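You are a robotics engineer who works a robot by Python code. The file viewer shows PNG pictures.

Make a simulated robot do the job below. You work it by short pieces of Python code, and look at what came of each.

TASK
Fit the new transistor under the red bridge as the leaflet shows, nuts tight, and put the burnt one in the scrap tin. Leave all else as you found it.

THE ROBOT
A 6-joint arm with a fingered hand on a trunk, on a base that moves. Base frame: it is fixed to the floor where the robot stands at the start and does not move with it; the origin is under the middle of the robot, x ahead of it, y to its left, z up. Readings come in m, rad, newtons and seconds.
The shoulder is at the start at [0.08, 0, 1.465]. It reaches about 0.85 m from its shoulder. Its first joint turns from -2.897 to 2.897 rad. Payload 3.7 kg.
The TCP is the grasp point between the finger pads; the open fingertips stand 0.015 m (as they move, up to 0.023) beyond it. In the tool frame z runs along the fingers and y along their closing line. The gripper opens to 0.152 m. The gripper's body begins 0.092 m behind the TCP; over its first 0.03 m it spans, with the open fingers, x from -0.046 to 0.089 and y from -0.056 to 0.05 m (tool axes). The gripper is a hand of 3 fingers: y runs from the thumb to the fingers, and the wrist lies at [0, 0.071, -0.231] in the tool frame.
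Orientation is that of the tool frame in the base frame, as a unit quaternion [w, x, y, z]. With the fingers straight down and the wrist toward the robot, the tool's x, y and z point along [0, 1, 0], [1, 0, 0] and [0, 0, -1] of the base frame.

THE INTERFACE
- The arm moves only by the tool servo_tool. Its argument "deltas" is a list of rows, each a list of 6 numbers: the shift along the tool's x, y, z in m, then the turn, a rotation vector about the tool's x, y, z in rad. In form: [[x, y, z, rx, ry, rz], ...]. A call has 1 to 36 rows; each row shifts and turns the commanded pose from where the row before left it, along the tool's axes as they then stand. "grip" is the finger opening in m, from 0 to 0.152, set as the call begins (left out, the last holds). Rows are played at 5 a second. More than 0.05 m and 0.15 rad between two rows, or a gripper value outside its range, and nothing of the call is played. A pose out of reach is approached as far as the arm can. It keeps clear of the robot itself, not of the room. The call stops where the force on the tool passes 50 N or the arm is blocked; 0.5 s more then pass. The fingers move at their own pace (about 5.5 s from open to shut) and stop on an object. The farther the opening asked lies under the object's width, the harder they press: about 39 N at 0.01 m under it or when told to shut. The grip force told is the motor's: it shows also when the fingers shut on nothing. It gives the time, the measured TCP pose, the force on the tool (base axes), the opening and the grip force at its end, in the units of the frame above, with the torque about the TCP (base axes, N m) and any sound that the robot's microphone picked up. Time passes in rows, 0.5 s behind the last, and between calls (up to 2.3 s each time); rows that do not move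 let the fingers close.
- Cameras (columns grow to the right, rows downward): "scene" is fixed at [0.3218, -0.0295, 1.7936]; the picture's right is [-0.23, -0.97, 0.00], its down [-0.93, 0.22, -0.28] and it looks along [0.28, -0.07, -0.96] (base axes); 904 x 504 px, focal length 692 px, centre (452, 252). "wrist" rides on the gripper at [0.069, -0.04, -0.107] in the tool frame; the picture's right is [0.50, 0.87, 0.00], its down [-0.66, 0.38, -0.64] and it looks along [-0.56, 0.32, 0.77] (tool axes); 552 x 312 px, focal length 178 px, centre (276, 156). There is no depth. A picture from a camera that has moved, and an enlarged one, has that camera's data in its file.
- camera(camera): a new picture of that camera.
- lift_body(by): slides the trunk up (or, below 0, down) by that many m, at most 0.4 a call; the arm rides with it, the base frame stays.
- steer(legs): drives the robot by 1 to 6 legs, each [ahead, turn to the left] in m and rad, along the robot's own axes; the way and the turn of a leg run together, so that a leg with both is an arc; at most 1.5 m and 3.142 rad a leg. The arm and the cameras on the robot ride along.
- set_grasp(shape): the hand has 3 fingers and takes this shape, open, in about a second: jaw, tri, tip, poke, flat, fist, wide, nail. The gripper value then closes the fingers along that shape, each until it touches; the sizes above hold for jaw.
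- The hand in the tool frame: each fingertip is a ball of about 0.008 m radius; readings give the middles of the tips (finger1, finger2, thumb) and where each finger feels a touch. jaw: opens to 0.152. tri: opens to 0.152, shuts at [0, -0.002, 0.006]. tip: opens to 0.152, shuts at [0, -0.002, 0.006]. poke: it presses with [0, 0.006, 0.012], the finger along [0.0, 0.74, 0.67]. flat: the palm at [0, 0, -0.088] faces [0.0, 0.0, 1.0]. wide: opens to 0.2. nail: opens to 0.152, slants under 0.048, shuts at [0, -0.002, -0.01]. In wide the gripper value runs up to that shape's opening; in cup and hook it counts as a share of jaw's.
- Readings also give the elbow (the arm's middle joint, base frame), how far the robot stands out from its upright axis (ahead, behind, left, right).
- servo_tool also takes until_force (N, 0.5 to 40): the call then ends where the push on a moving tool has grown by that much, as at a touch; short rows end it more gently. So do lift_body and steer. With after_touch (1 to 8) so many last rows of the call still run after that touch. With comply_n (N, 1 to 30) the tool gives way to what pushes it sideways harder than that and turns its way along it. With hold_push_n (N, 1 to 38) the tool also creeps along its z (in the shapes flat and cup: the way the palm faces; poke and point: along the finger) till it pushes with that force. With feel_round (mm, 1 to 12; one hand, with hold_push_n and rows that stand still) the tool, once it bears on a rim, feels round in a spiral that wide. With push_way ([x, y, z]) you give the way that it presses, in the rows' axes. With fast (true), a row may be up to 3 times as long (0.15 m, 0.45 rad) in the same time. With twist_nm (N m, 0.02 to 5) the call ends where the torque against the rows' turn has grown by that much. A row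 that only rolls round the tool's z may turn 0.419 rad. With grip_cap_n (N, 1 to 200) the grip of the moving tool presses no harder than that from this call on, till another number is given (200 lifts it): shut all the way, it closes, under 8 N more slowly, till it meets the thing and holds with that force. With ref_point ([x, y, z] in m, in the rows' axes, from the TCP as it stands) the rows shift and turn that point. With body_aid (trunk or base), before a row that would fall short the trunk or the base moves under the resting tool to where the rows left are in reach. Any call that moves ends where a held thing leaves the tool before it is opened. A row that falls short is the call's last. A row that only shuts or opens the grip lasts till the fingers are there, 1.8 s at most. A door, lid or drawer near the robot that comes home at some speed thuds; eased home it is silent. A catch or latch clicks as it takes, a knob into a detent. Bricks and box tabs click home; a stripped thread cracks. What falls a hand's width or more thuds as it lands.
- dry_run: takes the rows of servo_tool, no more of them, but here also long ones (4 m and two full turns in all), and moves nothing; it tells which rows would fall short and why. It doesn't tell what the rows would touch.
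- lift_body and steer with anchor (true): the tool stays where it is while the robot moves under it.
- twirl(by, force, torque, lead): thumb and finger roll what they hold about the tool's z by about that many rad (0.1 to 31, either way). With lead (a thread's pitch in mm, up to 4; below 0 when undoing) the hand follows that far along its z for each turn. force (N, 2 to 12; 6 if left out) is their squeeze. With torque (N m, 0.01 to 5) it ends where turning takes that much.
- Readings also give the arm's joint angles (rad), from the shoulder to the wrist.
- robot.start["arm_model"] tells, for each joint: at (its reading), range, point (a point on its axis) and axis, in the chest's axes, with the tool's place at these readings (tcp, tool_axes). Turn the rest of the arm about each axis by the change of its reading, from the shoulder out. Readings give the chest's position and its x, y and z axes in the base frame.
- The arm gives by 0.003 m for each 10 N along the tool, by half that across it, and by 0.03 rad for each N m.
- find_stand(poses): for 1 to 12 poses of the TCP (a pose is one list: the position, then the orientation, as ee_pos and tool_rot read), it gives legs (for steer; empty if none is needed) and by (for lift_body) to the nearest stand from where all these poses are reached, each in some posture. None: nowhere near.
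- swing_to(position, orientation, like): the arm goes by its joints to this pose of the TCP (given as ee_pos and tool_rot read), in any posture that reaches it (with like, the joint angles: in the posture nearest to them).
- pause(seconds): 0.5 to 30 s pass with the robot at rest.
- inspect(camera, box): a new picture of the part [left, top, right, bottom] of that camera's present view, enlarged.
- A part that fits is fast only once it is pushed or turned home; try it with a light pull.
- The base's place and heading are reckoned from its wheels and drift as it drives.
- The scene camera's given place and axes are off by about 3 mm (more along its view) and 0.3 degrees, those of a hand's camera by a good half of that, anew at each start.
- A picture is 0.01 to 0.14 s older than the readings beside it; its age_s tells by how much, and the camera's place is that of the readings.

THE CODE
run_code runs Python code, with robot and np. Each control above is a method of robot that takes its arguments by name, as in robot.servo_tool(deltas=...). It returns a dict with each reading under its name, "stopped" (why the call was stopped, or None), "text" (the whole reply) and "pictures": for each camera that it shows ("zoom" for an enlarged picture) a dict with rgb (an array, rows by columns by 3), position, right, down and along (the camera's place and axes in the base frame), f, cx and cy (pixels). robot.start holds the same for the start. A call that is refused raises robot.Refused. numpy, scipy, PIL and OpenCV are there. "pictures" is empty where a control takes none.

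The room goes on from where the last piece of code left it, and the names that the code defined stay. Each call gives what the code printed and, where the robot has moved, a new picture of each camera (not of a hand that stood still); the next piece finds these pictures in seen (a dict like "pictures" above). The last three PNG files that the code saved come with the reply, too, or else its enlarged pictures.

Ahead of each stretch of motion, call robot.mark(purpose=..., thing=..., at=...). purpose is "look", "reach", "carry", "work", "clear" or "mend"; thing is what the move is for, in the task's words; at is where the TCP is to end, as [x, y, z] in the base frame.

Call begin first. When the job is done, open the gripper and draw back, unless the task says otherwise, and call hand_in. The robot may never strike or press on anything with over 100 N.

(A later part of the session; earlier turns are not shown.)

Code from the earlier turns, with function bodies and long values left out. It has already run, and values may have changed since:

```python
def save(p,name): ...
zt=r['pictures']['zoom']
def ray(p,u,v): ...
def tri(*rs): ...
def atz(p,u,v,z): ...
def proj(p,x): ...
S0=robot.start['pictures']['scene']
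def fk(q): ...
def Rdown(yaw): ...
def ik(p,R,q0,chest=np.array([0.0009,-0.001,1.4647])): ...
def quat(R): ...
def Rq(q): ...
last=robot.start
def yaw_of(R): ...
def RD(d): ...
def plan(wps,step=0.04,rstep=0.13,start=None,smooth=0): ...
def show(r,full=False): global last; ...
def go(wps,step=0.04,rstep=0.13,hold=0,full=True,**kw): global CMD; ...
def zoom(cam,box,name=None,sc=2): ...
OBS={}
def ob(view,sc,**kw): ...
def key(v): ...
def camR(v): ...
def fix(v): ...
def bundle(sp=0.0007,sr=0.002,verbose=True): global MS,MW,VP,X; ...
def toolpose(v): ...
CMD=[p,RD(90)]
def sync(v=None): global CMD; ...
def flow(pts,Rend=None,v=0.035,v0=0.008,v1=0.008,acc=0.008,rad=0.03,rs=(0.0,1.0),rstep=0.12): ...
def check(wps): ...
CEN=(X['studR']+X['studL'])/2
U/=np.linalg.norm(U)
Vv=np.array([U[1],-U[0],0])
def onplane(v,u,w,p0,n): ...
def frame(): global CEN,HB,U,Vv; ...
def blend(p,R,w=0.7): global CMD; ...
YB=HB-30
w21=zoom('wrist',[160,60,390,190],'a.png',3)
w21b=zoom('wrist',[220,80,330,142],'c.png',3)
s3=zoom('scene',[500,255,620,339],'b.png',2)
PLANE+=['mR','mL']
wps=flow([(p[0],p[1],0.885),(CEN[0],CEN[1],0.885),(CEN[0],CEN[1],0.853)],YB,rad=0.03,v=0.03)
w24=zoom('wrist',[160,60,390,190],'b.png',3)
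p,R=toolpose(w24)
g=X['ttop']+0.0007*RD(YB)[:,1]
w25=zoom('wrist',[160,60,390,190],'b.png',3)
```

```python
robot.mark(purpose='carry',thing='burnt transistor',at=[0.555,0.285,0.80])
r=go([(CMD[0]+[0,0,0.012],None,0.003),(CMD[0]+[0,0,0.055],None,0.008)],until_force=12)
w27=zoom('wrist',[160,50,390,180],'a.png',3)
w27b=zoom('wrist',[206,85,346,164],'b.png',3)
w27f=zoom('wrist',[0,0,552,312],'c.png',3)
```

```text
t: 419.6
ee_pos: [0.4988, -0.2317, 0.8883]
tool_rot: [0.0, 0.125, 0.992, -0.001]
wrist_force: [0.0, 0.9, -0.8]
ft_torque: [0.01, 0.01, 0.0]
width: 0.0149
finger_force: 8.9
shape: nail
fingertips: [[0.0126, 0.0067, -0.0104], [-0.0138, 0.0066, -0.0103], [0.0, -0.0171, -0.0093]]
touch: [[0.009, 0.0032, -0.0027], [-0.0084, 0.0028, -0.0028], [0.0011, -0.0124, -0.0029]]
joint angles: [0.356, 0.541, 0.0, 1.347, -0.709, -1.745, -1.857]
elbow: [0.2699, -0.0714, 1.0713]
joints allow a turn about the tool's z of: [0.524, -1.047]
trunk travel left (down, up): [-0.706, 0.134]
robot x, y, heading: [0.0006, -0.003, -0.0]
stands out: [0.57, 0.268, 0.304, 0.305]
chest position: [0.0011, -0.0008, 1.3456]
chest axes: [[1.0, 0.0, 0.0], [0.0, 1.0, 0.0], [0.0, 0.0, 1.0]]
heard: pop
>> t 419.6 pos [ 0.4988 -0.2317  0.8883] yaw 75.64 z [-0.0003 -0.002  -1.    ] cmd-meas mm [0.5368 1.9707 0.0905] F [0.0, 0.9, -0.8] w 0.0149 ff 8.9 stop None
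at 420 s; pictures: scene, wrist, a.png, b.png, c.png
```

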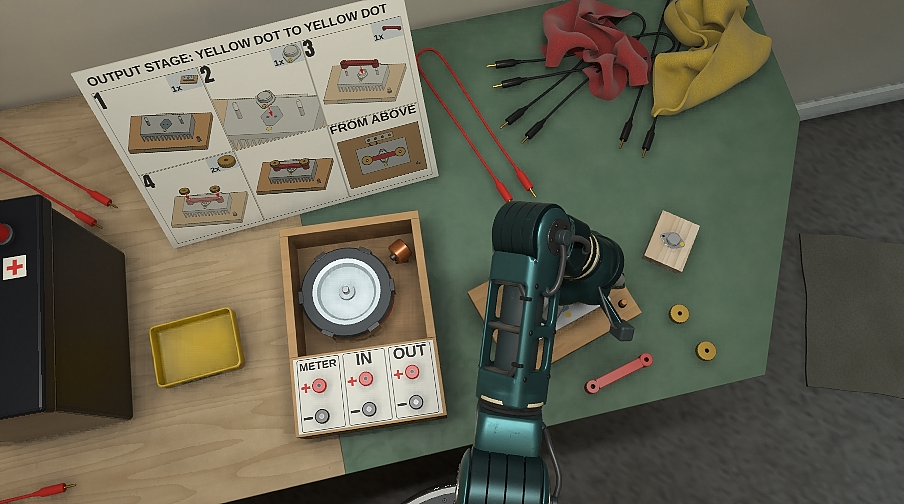

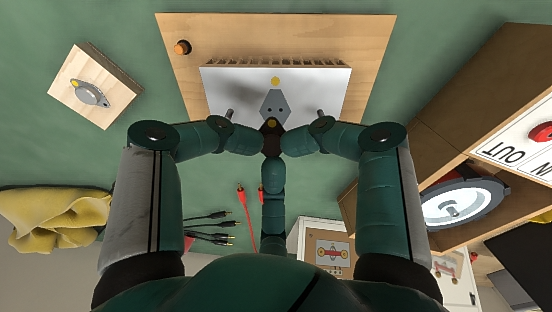

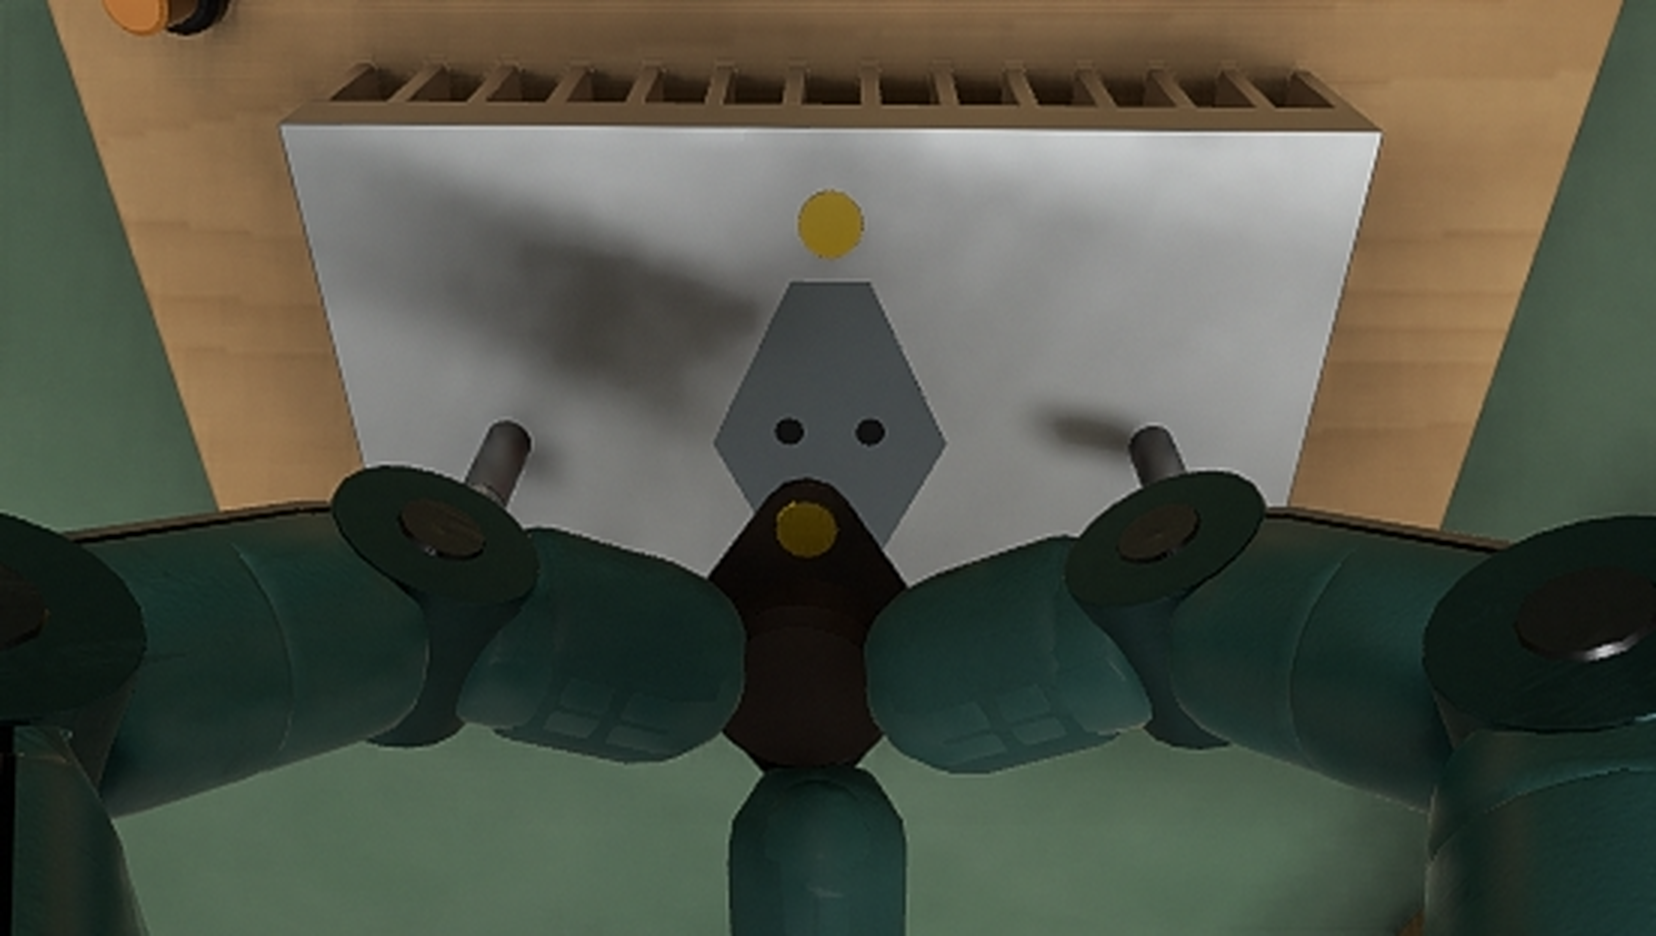

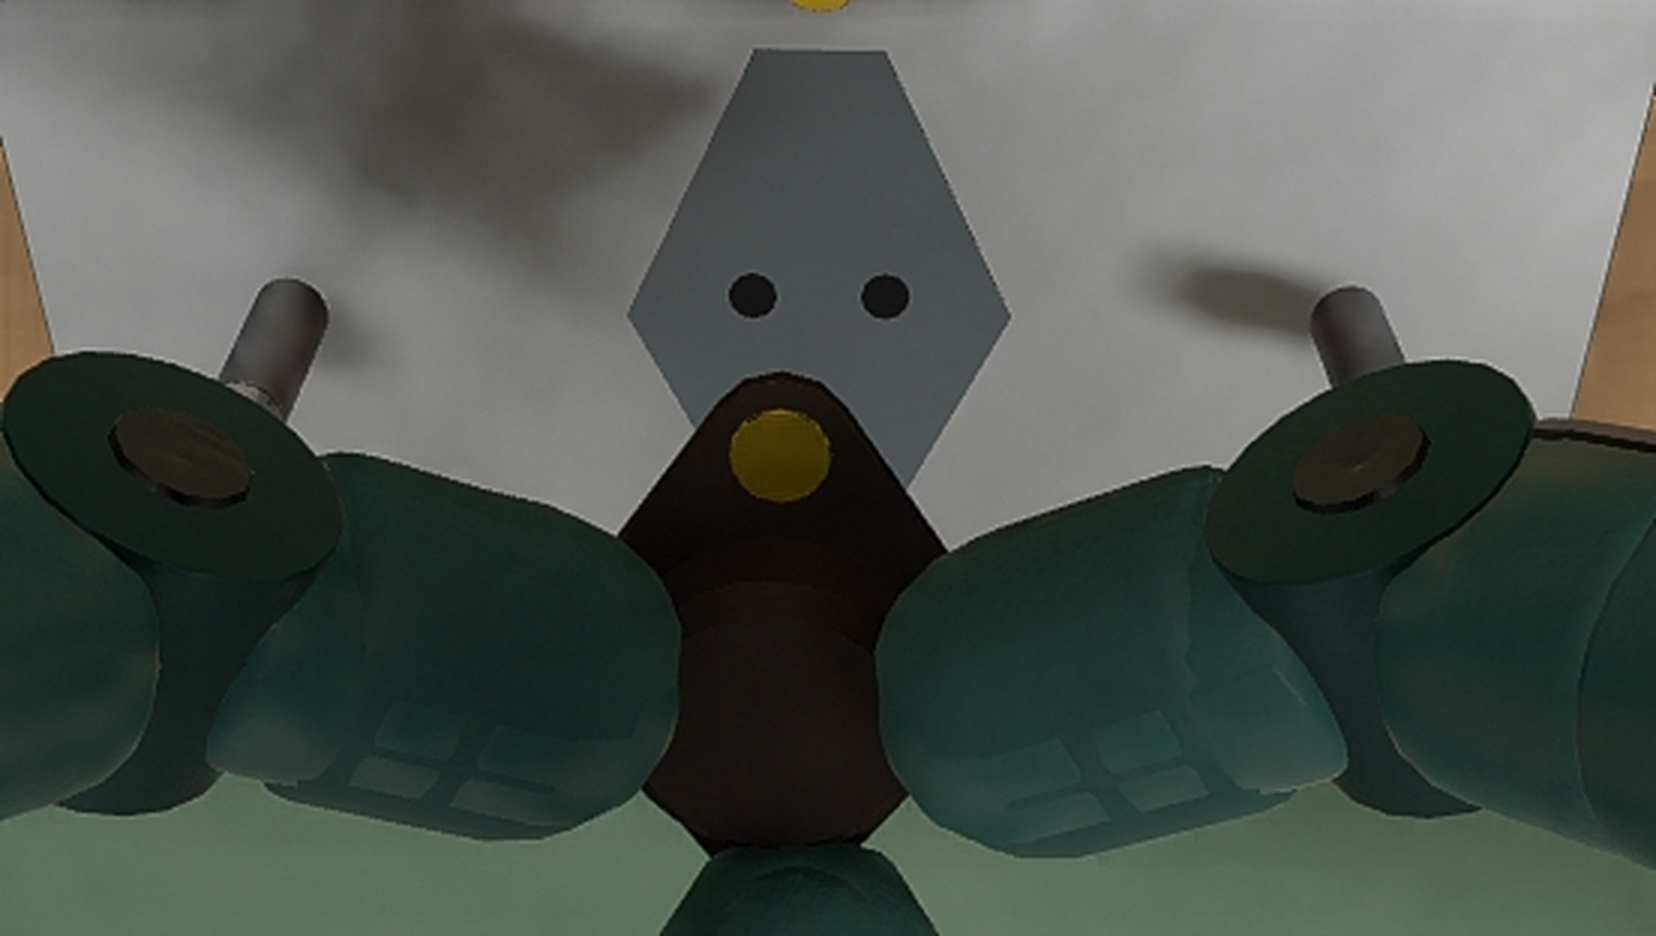

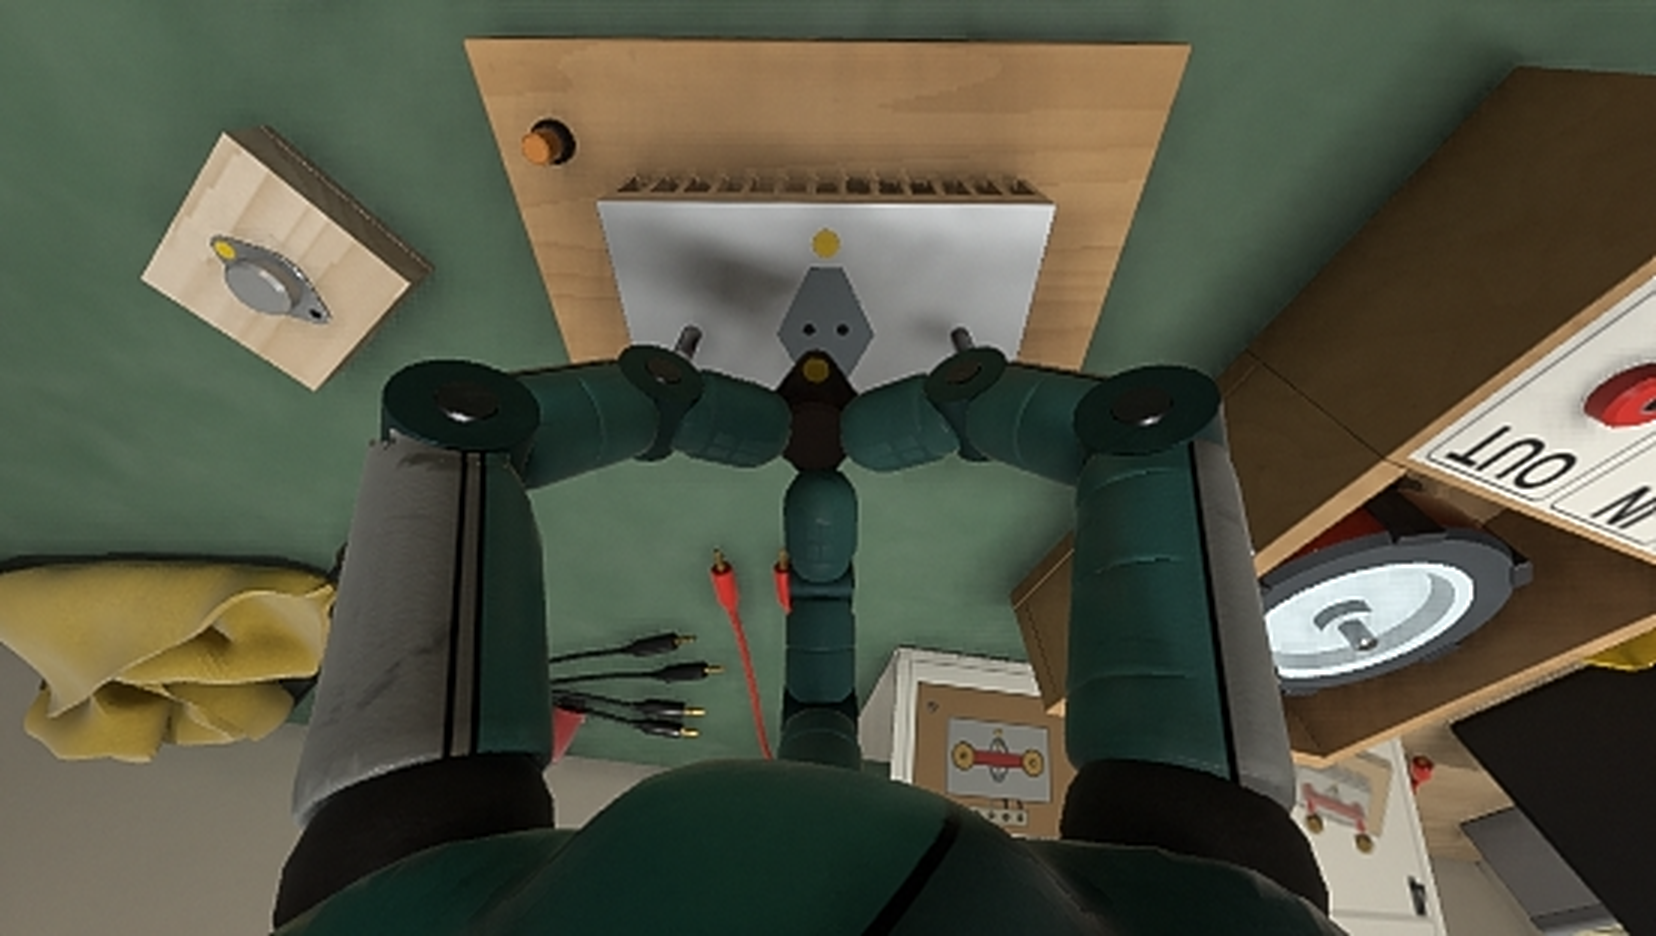

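```python
ob(w27,3,dot=(831,224),m3=(791,281),m4=(871,282),cFR=(280,124),cFL=(1383,132),mR=(714,443),mL=(947,444))
ob(w27b,3,hR=(752,295),hL=(885,296));PLANE+=['hR','hL']
bundle(verbose=['studR','studL','hR','hL']);frame()
for n in ('hR','hL'): print(n,(X[n]-CEN)@U,(X[n]-CEN)@Vv)
FS=fix(S0);F=fix(w27f)
for n,a,b in [('panel corner',(432,339),(1409,463)),('shaft',(345,291),(1367,643)),('box BL top',(280,232),(1330,765)),('post',(412,372),(1640,395)),('batt corner bottom',(125,252),(1450,724)),('leaflet',(438,176),(898,648))]:
    print(n,tri(ray(FS,*a),ray(F,b[0]/3,b[1]/3)))
Z=np.array([0,0,1.])
for b,t in [((125,252),(50,200)),((132,418),(54,410))]:
    x=atz(FS,*b,0.782);print('batt',x,tri(ray(FS,*t),(x,Z)))
ft=fix(zt)
for z in (0.80,0.805,0.81):
    print(z,[atz(ft,*uv,z)[:2] for uv in [(420,118),(243,310),(450,395),(614,210)]])
print('floor',[atz(ft,*uv,0.783)[:2] for uv in [(430,148),(275,310),(480,411),(641,220)]])
# finger back profile
p,R=toolpose(w27);Fw=fix(w27)
n=R@np.array([1,0,0.])
for uv in [(742,640),(700,580),(640,548),(535,528),(400,466),(335,500),(100,535),(440,528)]:
    for off in (0,0.008):
        print(uv,off,R.T@(onplane(Fw,uv[0]/3,uv[1]/3,p+n*off,n)-p))
```

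```text
cost 57.74250850627482 wrist [ 1.9841  0.8846  1.2928  3.2279 -1.5459 -2.6568] sd [0.2634 1.2964 1.4937 1.3905 1.5455 1.7385] 
scene [ 1.0599 -0.0649 -2.0715  0.2634  2.0407 -2.5115]
[ 0.1888 -0.3192  1.0519] [-0.0067 -0.0914 -0.6305  1.442  -0.0776  1.3058]
[ 0.4159 -0.2529  0.9934] [ 0.0192  0.5769 -0.3876 -0.22   -0.5852  1.0474]
[ 0.4173 -0.254   0.9453] [ 0.2554 -0.257   0.8125 -0.204   0.0209 -0.9275]
[ 0.4183 -0.248   0.9687] [-0.7332  0.2267 -0.2797 -0.2064  0.6797 -0.475 ]
[ 0.419  -0.2269  0.9597] [ 0.1692 -0.6048 -0.3784  1.7917 -0.4296  0.9699]
[ 0.4196 -0.229   0.9831] [-0.575  -0.6768  0.2128  0.4373 -0.3017 -0.4697]
[ 0.4218 -0.2521  0.996 ] [ 0.134   0.4822 -0.2997 -0.4264 -0.0253  0.554 ]
[ 0.4221 -0.2494  0.9623] [ 0.6606  0.356   0.5929  0.7133 -0.0121 -0.494 ]
[ 0.4223 -0.2505  0.9394] [-0.12    1.149   0.0005 -0.8888 -1.0259 -0.3008]
[ 0.4402 -0.3113  0.9591] [-0.0971  0.7594 -0.0613  0.2758  0.3492 -2.2047]
[ 0.4436 -0.3069  1.117 ] [-0.1778  0.2738  0.5811 -0.4526 -0.1899  0.4096]
[ 0.4448 -0.3061  0.9973] [-0.2113 -0.6982 -0.4506 -0.8907  0.0019  1.0699]
[ 0.4503 -0.2563  0.9612] [ 0.7447 -1.0746  0.3753 -0.2501  0.3678 -0.3807]
[ 0.4731 -0.3409  0.9624] [ 0.6258 -0.313   0.071   0.3136  0.8507 -1.2849]
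studR [ 0.5106 -0.272   0.8641] [0.6 0.4 2. ]
studL [ 0.4874 -0.1873  0.8639] [0.5 0.4 2. ]
hR [ 0.4987 -0.2355  0.8333] [0.6 0.4 2. ]
hL [ 0.4958 -0.2249  0.8333] [0.6 0.4 2. ]
hR -0.00561427979334416 -0.0018563140274314414
hL 0.005382518499555112 -0.0018588000307646782
panel corner (array([ 0.4768, -0.0418,  0.8627]), [0.00017324942266667517, 0.00017324942266666647])
shaft (array([0.5729, 0.0614, 0.8511]), [0.0006725703267489766, 0.0006725703267492194])
box BL top (array([0.674 , 0.1348, 0.8614]), [0.0011374653970417834, 0.0011374653970420228])
post (array([ 0.439 , -0.006 ,  0.8651]), [0.0001587053033745839, 0.00015870530337478732])
batt corner bottom (array([0.7243, 0.3835, 0.7835]), [0.0024353656629326204, 0.00243536566293264])
leaflet (array([ 0.7395, -0.1093,  0.7845]), [0.00039525061676822356, 0.00039525061676834477])
batt [0.7273 0.3835 0.782 ] (array([0.7289, 0.3818, 0.9941]), [0.0023071387711326094, 0.002307138771132784])
batt [0.4775 0.3981 0.782 ] (array([0.4766, 0.3984, 0.9836]), [0.000930420434442655, 0.0009304204344424606])
0.8 [array([0.6001, 0.2892]), array([0.5519, 0.3508]), array([0.5108, 0.2912]), array([0.5566, 0.2334])]
0.805 [array([0.5987, 0.2876]), array([0.5507, 0.3488]), array([0.5098, 0.2895]), array([0.5555, 0.2321])]
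0.81 [array([0.5973, 0.286 ]), array([0.5496, 0.3469]), array([0.5089, 0.2879]), array([0.5543, 0.2307])]
floor [array([0.5943, 0.2928]), array([0.5535, 0.3474]), array([0.5069, 0.2881]), array([0.5555, 0.2299])]
(742, 640) 0 [ 0.     -0.0089  0.0018]
(742, 640) 0.008 [ 0.008  -0.0122 -0.0108]
(700, 580) 0 [-0.     -0.0143  0.0089]
(700, 580) 0.008 [ 0.008  -0.017  -0.0045]
(640, 548) 0 [ 0.     -0.0213  0.0095]
(640, 548) 0.008 [ 0.008  -0.0232 -0.004 ]
(535, 528) 0 [ 0.     -0.0318  0.0042]
(535, 528) 0.008 [ 0.008  -0.0325 -0.0086]
(400, 466) 0 [ 0.     -0.0453  0.0039]
(400, 466) 0.008 [ 0.008  -0.0444 -0.0089]
(335, 500) 0 [ 0.     -0.0485 -0.0057]
(335, 500) 0.008 [ 0.008  -0.0472 -0.0174]
(100, 535) 0 [ 0.     -0.0609 -0.0227]
(100, 535) 0.008 [ 0.008  -0.0582 -0.0324]
(440, 528) 0 [-0.     -0.0397 -0.0028]
(440, 528) 0.008 [ 0.008  -0.0394 -0.0148]
at 420 s; pictures: none, as the robot has not moved
```

```python
TIN=np.array([0.546,0.290])
wps=flow([(0.505,-0.15,0.905),(TIN[0],TIN[1],0.905),(TIN[0],TIN[1],0.825)],180,rad=0.04,v=0.042,v0=0.012,rs=(0,0.9))
assert check(wps)
rows,_=plan(wps);d=robot.dry_run(deltas=rows);print(d['text'])
assert 'every row' in d['text']
robot.mark(purpose='carry',thing='burnt transistor',at=[TIN[0],TIN[1],0.796])
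r=go(wps)
w28=zoom('wrist',[130,40,420,204],'a.png',3)
s4=zoom('scene',[500,255,620,339],'b.png',2)
```

```text
rows 21 worst 0.0 qmin [-0.6354  0.3788  0.      0.9523 -0.7061 -1.7797 -2.4832] qmax [ 0.3296  0.6241  0.      1.6892 -0.4152 -1.032  -1.8817]
every row is in reach
fingertips at the last pose, as now bent (base frame): [[0.542, 0.277, 0.836], [0.542, 0.303, 0.836], [0.566, 0.29, 0.836]]
t: 424.3
ee_pos: [0.5489, 0.2908, 0.8262]
tool_rot: [0.001, -0.706, 0.708, 0.001]
wrist_force: [0.2, 0.2, 0.5]
ft_torque: [0.05, 0.0, 0.02]
width: 0.0149
finger_force: 8.5
shape: nail
fingertips: [[0.0139, 0.0081, -0.0096], [-0.0138, 0.0066, -0.0103], [0.0, -0.0171, -0.0093]]
touch: [[0.0091, 0.0025, -0.0033], [-0.0082, 0.0021, -0.0035], [0.0009, -0.011, -0.0031]]
joint angles: [-0.63, 0.632, 0.0, 0.946, -0.459, -1.03, -2.377]
elbow: [0.2669, 0.1353, 1.0904]
joints allow a turn about the tool's z of: [0.698, -0.349]
trunk travel left (down, up): [-0.706, 0.134]
robot x, y, heading: [0.0006, -0.003, -0.0]
stands out: [0.623, 0.268, 0.357, 0.304]
chest position: [0.0012, -0.0007, 1.3456]
chest axes: [[1.0, 0.0, -0.0001], [0.0, 1.0, -0.0001], [0.0001, 0.0001, 1.0]]
>> t 424.3 pos [0.5489 0.2908 0.8262] yaw 179.84 z [ 0.      0.0028 -1.    ] cmd-meas mm [-2.9 -0.8 -1.2] F [0.2, 0.2, 0.5] w 0.0149 ff 8.5 stop None
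at 424 s; pictures: scene, wrist, a.png, b.png
```

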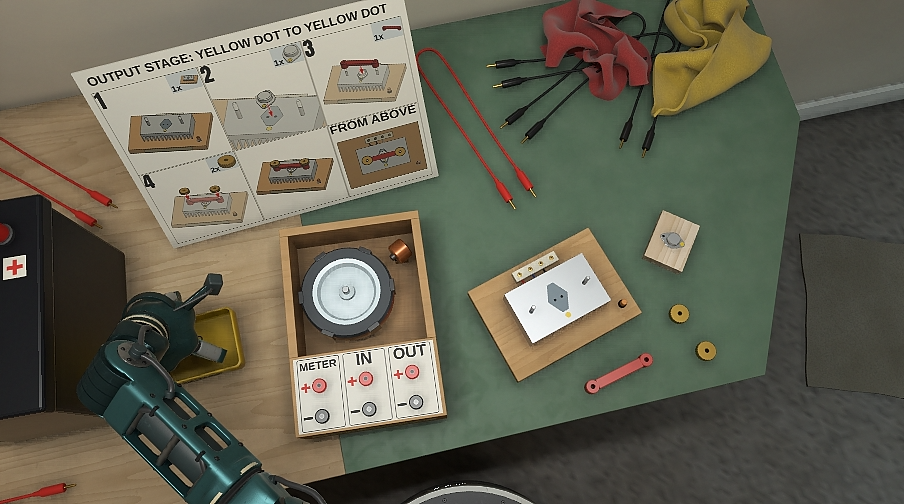

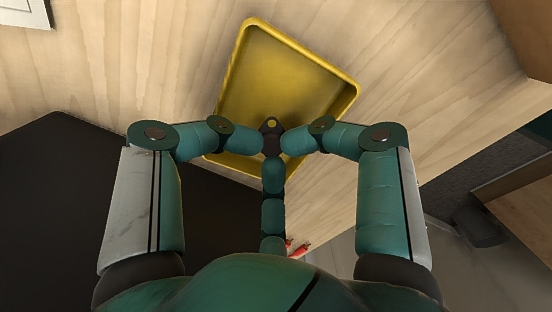

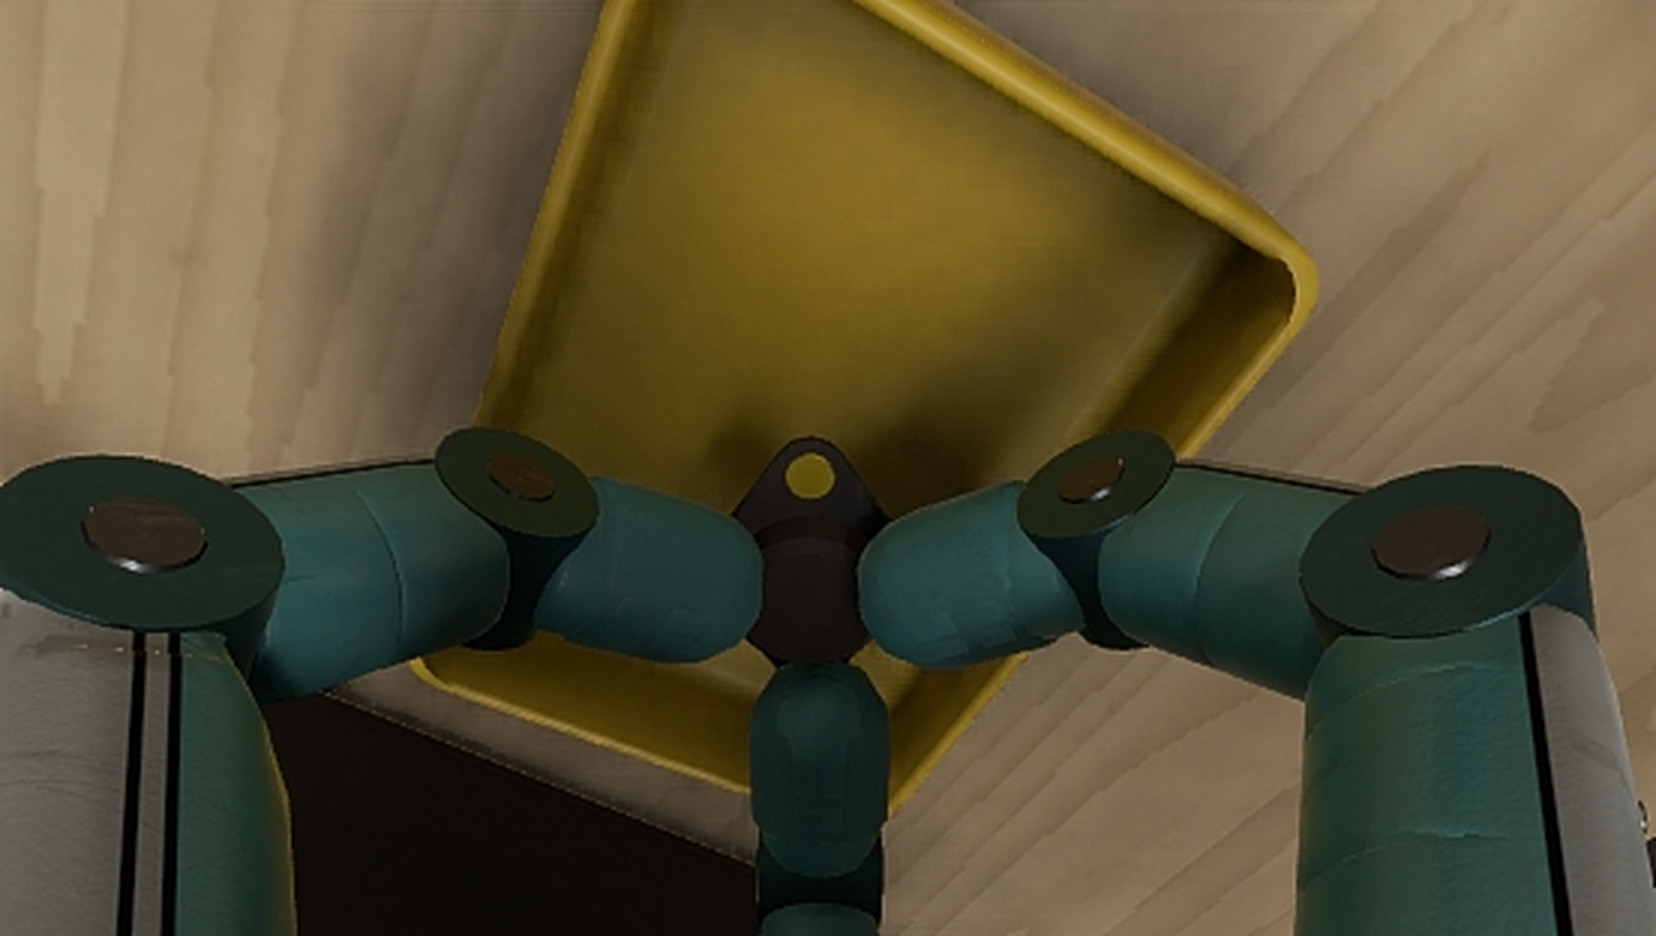

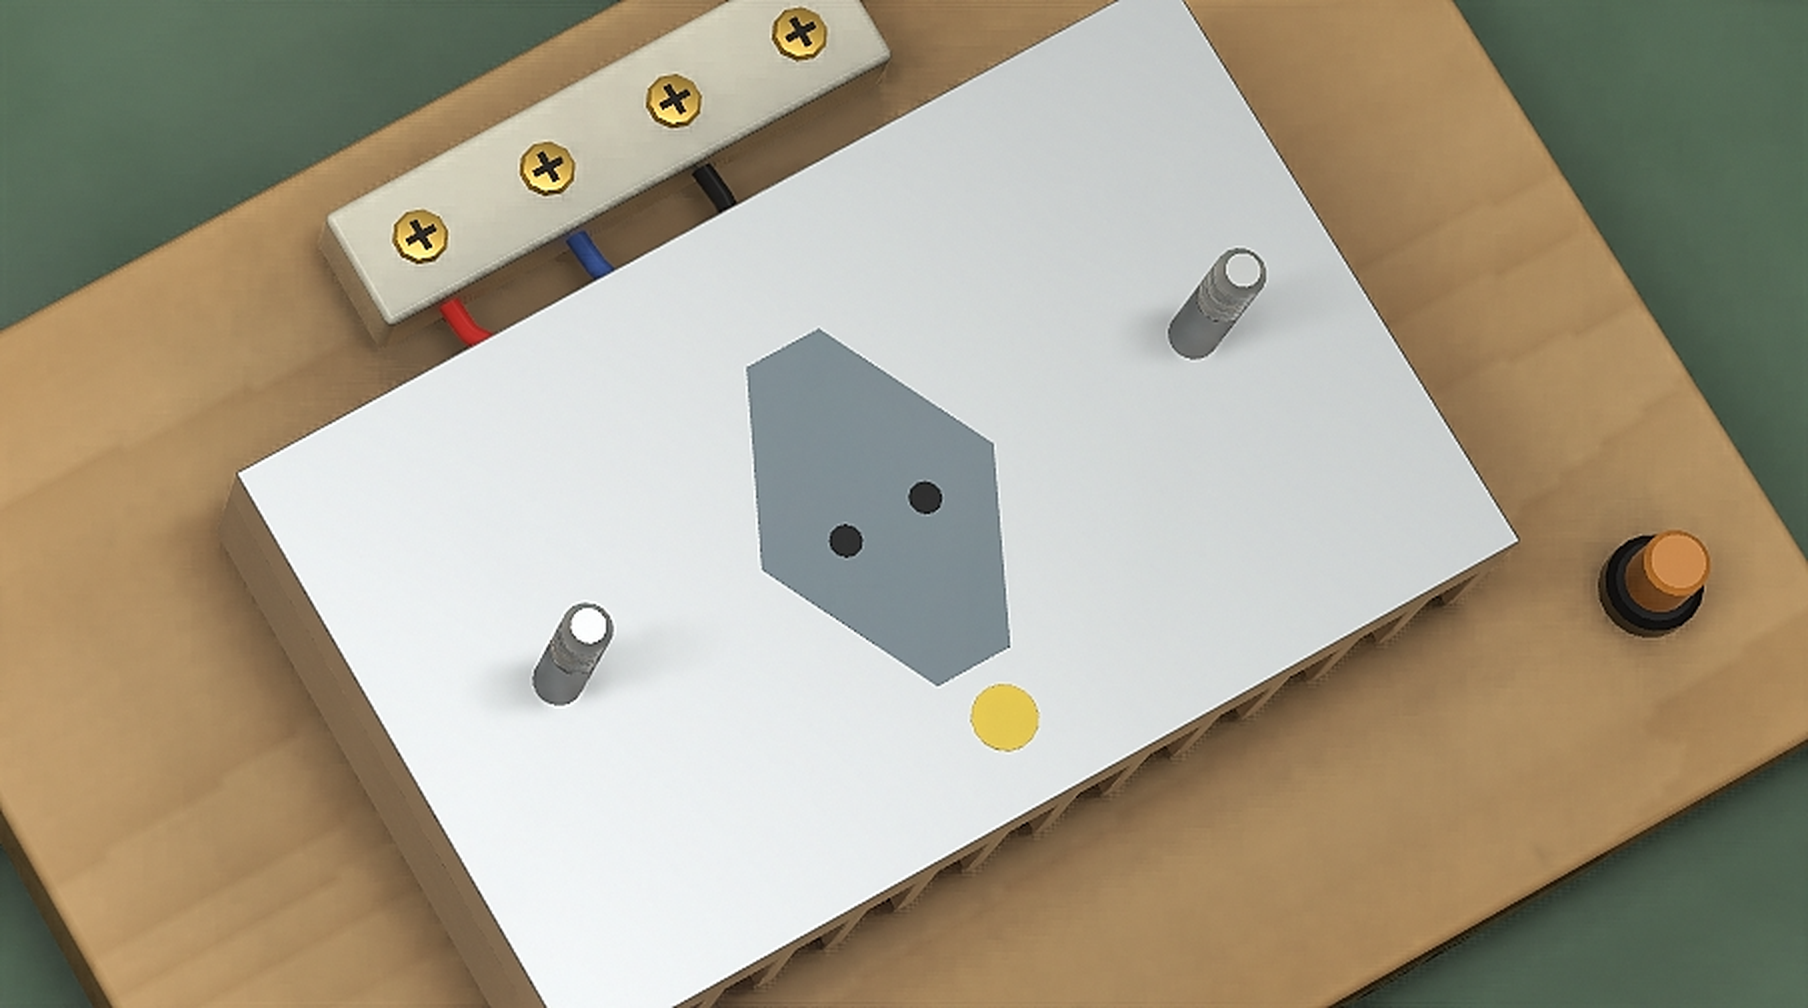

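```python
ob(s4,2,hR=(925,497),hL=(846,540))
F=fix(w28)
c,e=tri(ray(F,1304/3,277/3),ray(fix(zt),632,338));print(c,e)
for uv in [(555,200),(1050,105),(1230,400),(600,738)]: print(atz(F,uv[0]/3,uv[1]/3,c[2]))
print(toolpose(w28)[0])
zend=max(0.786,c[2]-0.024)
r=go([((0.543,0.290,0.805),180,0.005),((0.543,0.290,zend),180,0.002)],until_force=2)
w29=zoom('wrist',[130,60,420,224],'a.png',3)
print(toolpose(w29)[0])
```

```text
[0.514  0.2325 0.8066] [0.0005539537163115532, 0.0005539537163115169]
[0.5976 0.2707 0.8066]
[0.5528 0.2334 0.8066]
[0.51   0.2497 0.8066]
[0.5601 0.3519 0.8066]
[0.5488 0.2926 0.828 ]
t: 427.2
ee_pos: [0.5464, 0.2909, 0.7978]
tool_rot: [0.001, -0.706, 0.708, 0.001]
wrist_force: [-0.4, -0.2, -0.5]
ft_torque: [0.01, 0.05, 0.0]
width: 0.0149
finger_force: 9.9
shape: nail
fingertips: [[0.0139, 0.0081, -0.0096], [-0.0119, 0.007, -0.01], [0.0, -0.0171, -0.0093]]
touch: [[0.0091, 0.0028, -0.003], [-0.0077, 0.0026, -0.0027], [0.0008, -0.0122, -0.0027]]
joint angles: [-0.634, 0.649, 0.0, 0.801, -0.501, -0.918, -2.304]
elbow: [0.2698, 0.1394, 1.0959]
joints allow a turn about the tool's z of: [0.349, -0.349]
trunk travel left (down, up): [-0.706, 0.134]
robot x, y, heading: [0.0006, -0.003, -0.0]
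stands out: [0.62, 0.268, 0.357, 0.304]
chest position: [0.0012, -0.0007, 1.3456]
chest axes: [[1.0, 0.0, -0.0001], [0.0, 1.0, -0.0001], [0.0001, 0.0001, 1.0]]
stopped in row 12: the force on the tool changed by as much as was asked; the commanded pose now lies on the row's line, as far along as the tool got
>> t 427.2 pos [0.5464 0.2909 0.7978] yaw 179.84 z [ 0.      0.0028 -1.    ] cmd-meas mm [ -3.4  -0.9 -11.8] F [-0.4, -0.2, -0.5] w 0.0149 ff 9.9 stop stopped in row 12: the force on the tool changed by as much as was asked; the commanded pose now lies on the row's line, as far along as the tool got
[0.5469 0.2929 0.7989]
at 427 s; pictures: scene, wrist, a.png
```

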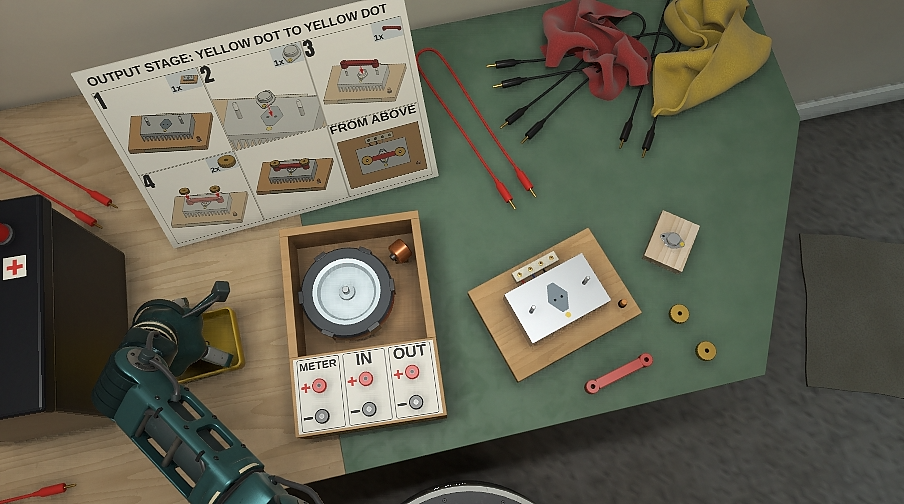

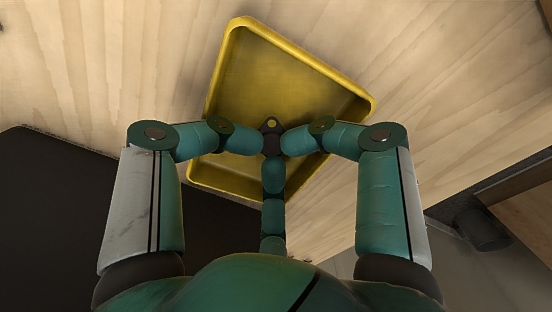

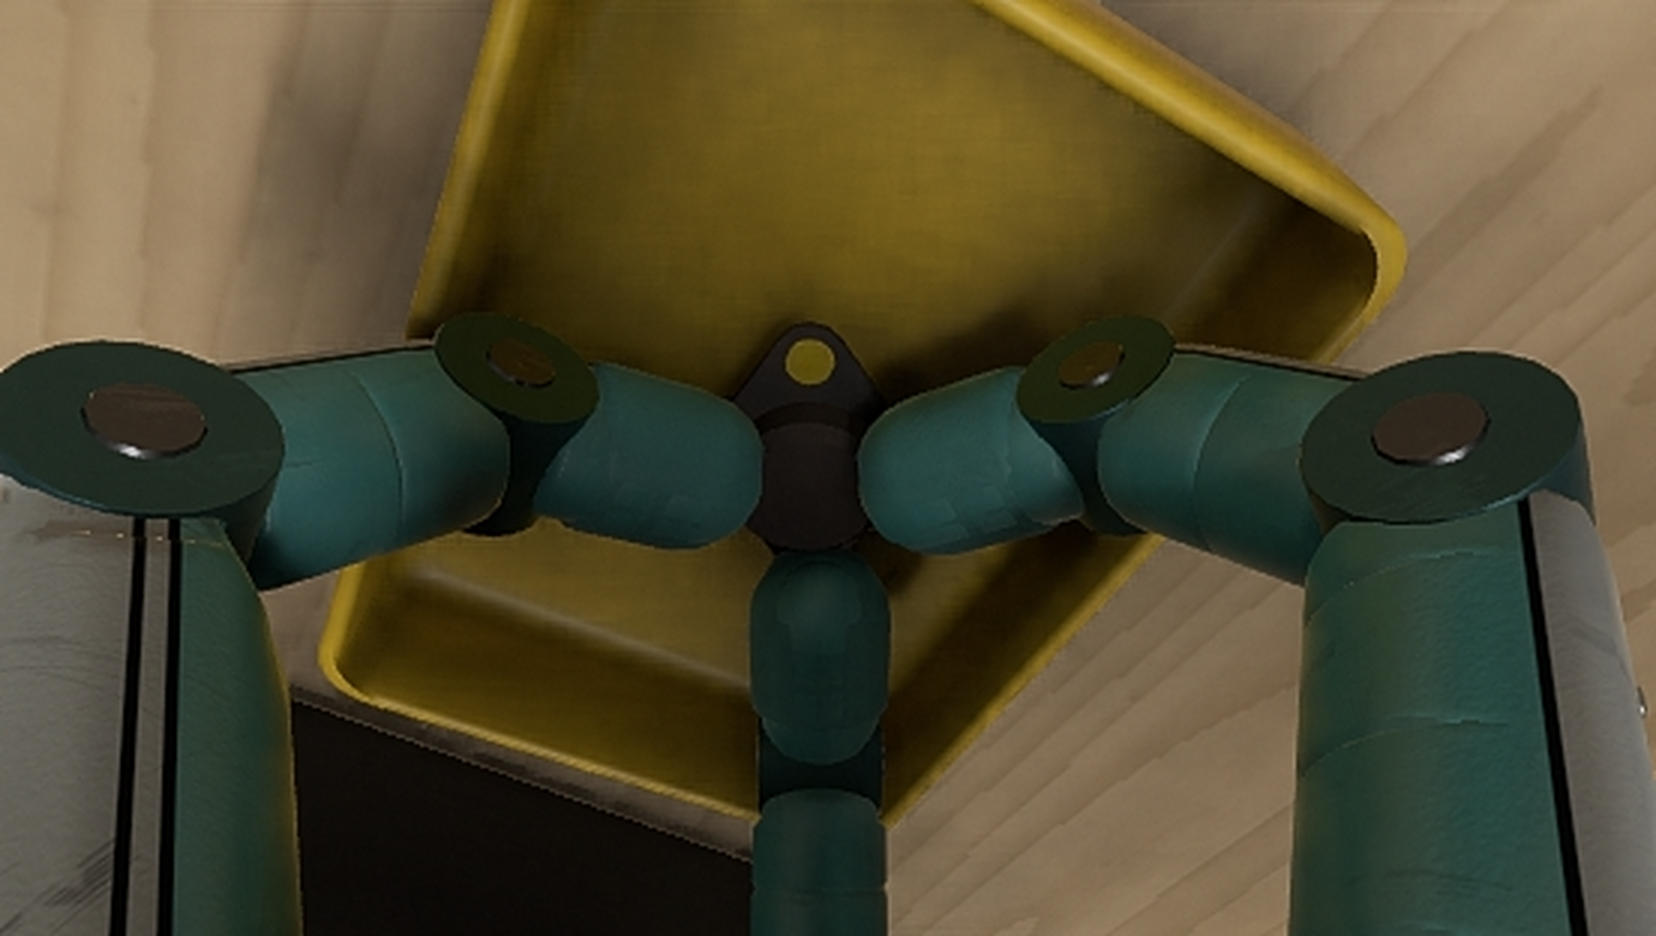

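```python
p=CMD[0].copy()
robot.mark(purpose='clear',thing='burnt transistor',at=[p[0],p[1],p[2]+0.004])
r=go([(p,None),(p+[0,0,0.004],None,0.002)],grip=0.029,full=True)
w30=zoom('wrist',[190,80,360,176],'a.png',3)
s5=zoom('scene',[625,200,725,280],'b.png',1)
```

```text
t: 429.1
ee_pos: [0.5458, 0.2893, 0.8025]
tool_rot: [0.001, -0.705, 0.709, 0.0]
wrist_force: [-0.1, -0.8, 0.1]
ft_torque: [-0.02, 0.04, -0.03]
width: 0.0288
finger_force: 0.0
shape: nail
fingertips: [[0.0195, 0.0109, -0.0098], [-0.0194, 0.0113, -0.0097], [0.0008, -0.0231, -0.0104]]
joint angles: [-0.632, 0.639, 0.0, 0.838, -0.49, -0.941, -2.321]
elbow: [0.2677, 0.1372, 1.0906]
joints allow a turn about the tool's z of: [0.524, -0.349]
trunk travel left (down, up): [-0.706, 0.134]
robot x, y, heading: [0.0006, -0.003, -0.0]
stands out: [0.623, 0.268, 0.361, 0.304]
chest position: [0.0012, -0.0007, 1.3456]
chest axes: [[1.0, 0.0, 0.0], [0.0, 1.0, 0.0], [0.0, 0.0, 1.0]]
>> t 429.1 pos [0.5458 0.2893 0.8025] yaw 179.68 z [ 0.0014  0.0014 -1.    ] cmd-meas mm [ 0.8517  2.6091 -0.1424] F [-0.1, -0.8, 0.1] w 0.0288 ff 0.0 stop None
at 429 s; pictures: scene, wrist, a.png, b.png
```

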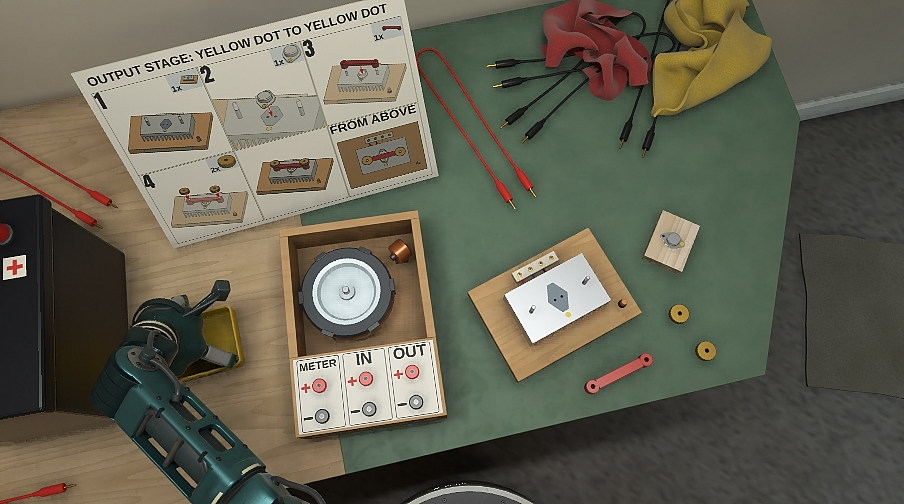

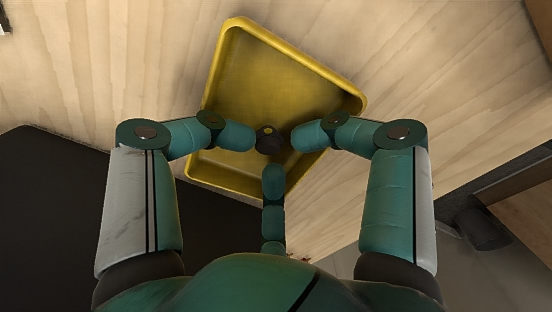

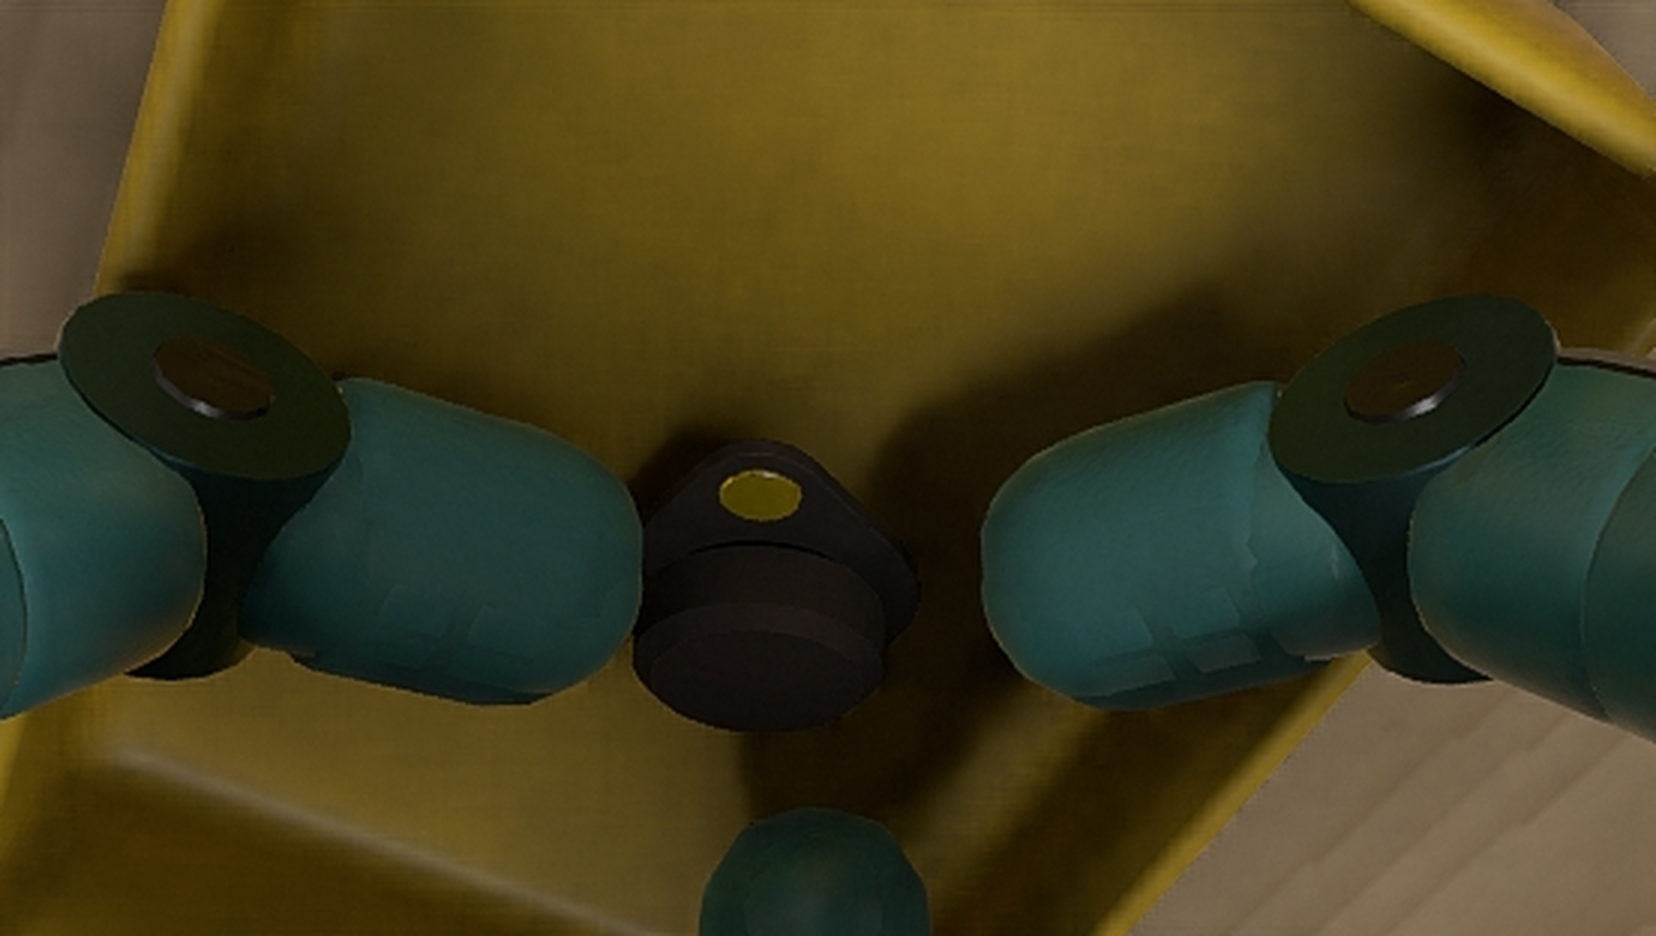

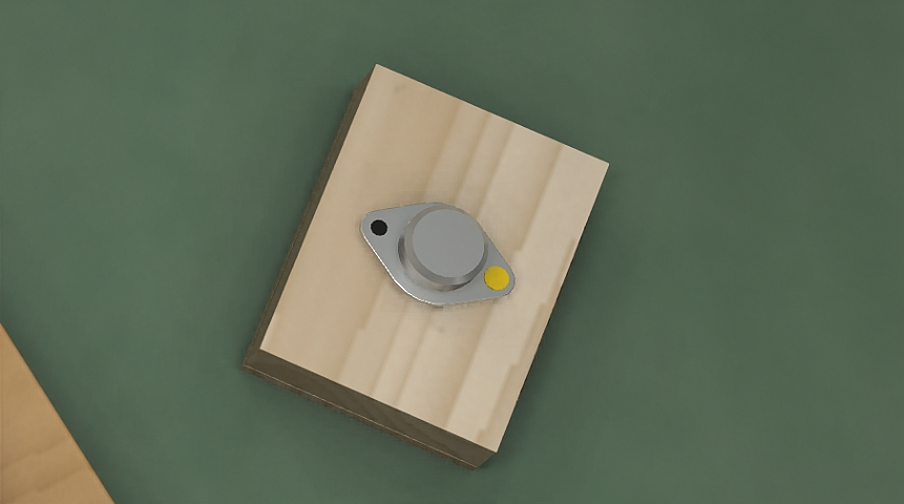

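```python
nt=X['ntop'];d=X['nk']-X['ny'];HN=np.degrees(np.arctan2(d[1],d[0]));YN=HN+60;print(nt,HN,np.linalg.norm(d),(X['nk']+X['ny'])/2)
for dz in (-0.11,-0.12,-0.13,-0.14): print(dz,ik(np.array([nt[0],nt[1],0.797]),RD(YN),[0.7,0.9,0,0.6,-0.3,-1,-2.5],np.array(last['chest position'])+[0,0,dz]))
p=CMD[0].copy()
wps=flow([(p[0],p[1],0.91),(nt[0],nt[1],0.955)],YN,rad=0.05,v=0.045,v0=0.012,v1=0.015,rs=(0.08,0.9))
assert check(wps)
rows,_=plan(wps);d=robot.dry_run(deltas=rows);print(d['text'])
assert 'every row' in d['text']
robot.mark(purpose='reach',thing='new transistor',at=[nt[0],nt[1],0.799])
r=go(wps,full=False)
r=robot.lift_body(by=-0.13);CMD[0]=CMD[0]+[0,0,-0.13];show(r,True)
w31=zoom('wrist',[190,80,360,176],'a.png',3)
s6=zoom('scene',[130,290,270,400],'b.png',1)
print(toolpose(w31))
```

```text
[ 0.55   -0.429   0.8092] 51.63486995678329 0.029843086307720458 [ 0.5501 -0.4289  0.8011]
-0.11 (array([ 0.6865,  1.1188,  0.    ,  0.2358, -0.462 , -0.7739, -2.3976]), np.float64(0.0016457294424690816))
-0.12 (array([ 0.6864,  1.0761,  0.    ,  0.3714, -0.424 , -0.8607, -2.4532]), np.float64(8.754888342301973e-12))
-0.13 (array([ 0.6864,  1.0431,  0.    ,  0.4834, -0.3987, -0.9332, -2.4936]), np.float64(1.0116034643964093e-12))
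-0.14 (array([ 0.6864,  1.0276,  0.    ,  0.5557, -0.3836, -0.9857, -2.52  ]), np.float64(1.0180802151038177e-09))
rows 23 worst 0.0 qmin [-0.6371  0.4149  0.      0.6494 -0.4775 -1.5568 -2.6293] qmax [ 0.6864  1.016   0.      1.7269 -0.3652 -0.9852 -2.3418]
every row is in reach
fingertips at the last pose, as now bent (base frame): [[0.525, -0.428, 0.966], [0.562, -0.413, 0.966], [0.556, -0.452, 0.966]]
>> t 434.1 pos [ 0.5498 -0.4305  0.9559] yaw 111.68 z [-0.0055 -0.0031 -1.    ] cmd-meas mm [ 0.2328  1.4774 -0.9   ] F [0.0, 0.0, 0.1] w 0.0288 ff 0.0 stop None
t: 436.2
ee_pos: [0.5477, -0.4314, 0.8277]
tool_rot: [-0.002, -0.188, 0.982, -0.002]
wrist_force: [-0.4, 0.5, -0.8]
ft_torque: [-0.01, -0.02, -0.01]
width: 0.0288
finger_force: 0.1
shape: nail
fingertips: [[0.0195, 0.0109, -0.0098], [-0.0194, 0.0113, -0.0097], [0.0008, -0.0231, -0.0104]]
joint angles: [0.688, 1.025, 0.0, 0.639, -0.372, -1.059, -2.555]
elbow: [0.3182, -0.197, 1.0672]
trunk travel left (down, up): [-0.576, 0.264]
robot x, y, heading: [0.0006, -0.003, -0.0]
stands out: [0.604, 0.268, 0.304, 0.519]
chest position: [0.0001, 0.0002, 1.2156]
chest axes: [[1.0, 0.0, 0.0002], [0.0, 1.0, 0.0], [-0.0002, 0.0, 1.0]]
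>> t 436.2 pos [ 0.5477 -0.4314  0.8277] yaw 111.68 z [-0.0032 -0.0047 -1.    ] cmd-meas mm [ 2.3328  2.3774 -2.7   ] F [-0.4, 0.5, -0.8] w 0.0288 ff 0.1 stop None
(array([ 0.5493, -0.4295,  0.8283]), array([[-0.9289, -0.3702, -0.0023],
       [-0.3702,  0.9289, -0.0056],
       [ 0.0042, -0.0044, -1.    ]]))
at 436 s; pictures: scene, wrist, a.png, b.png
```

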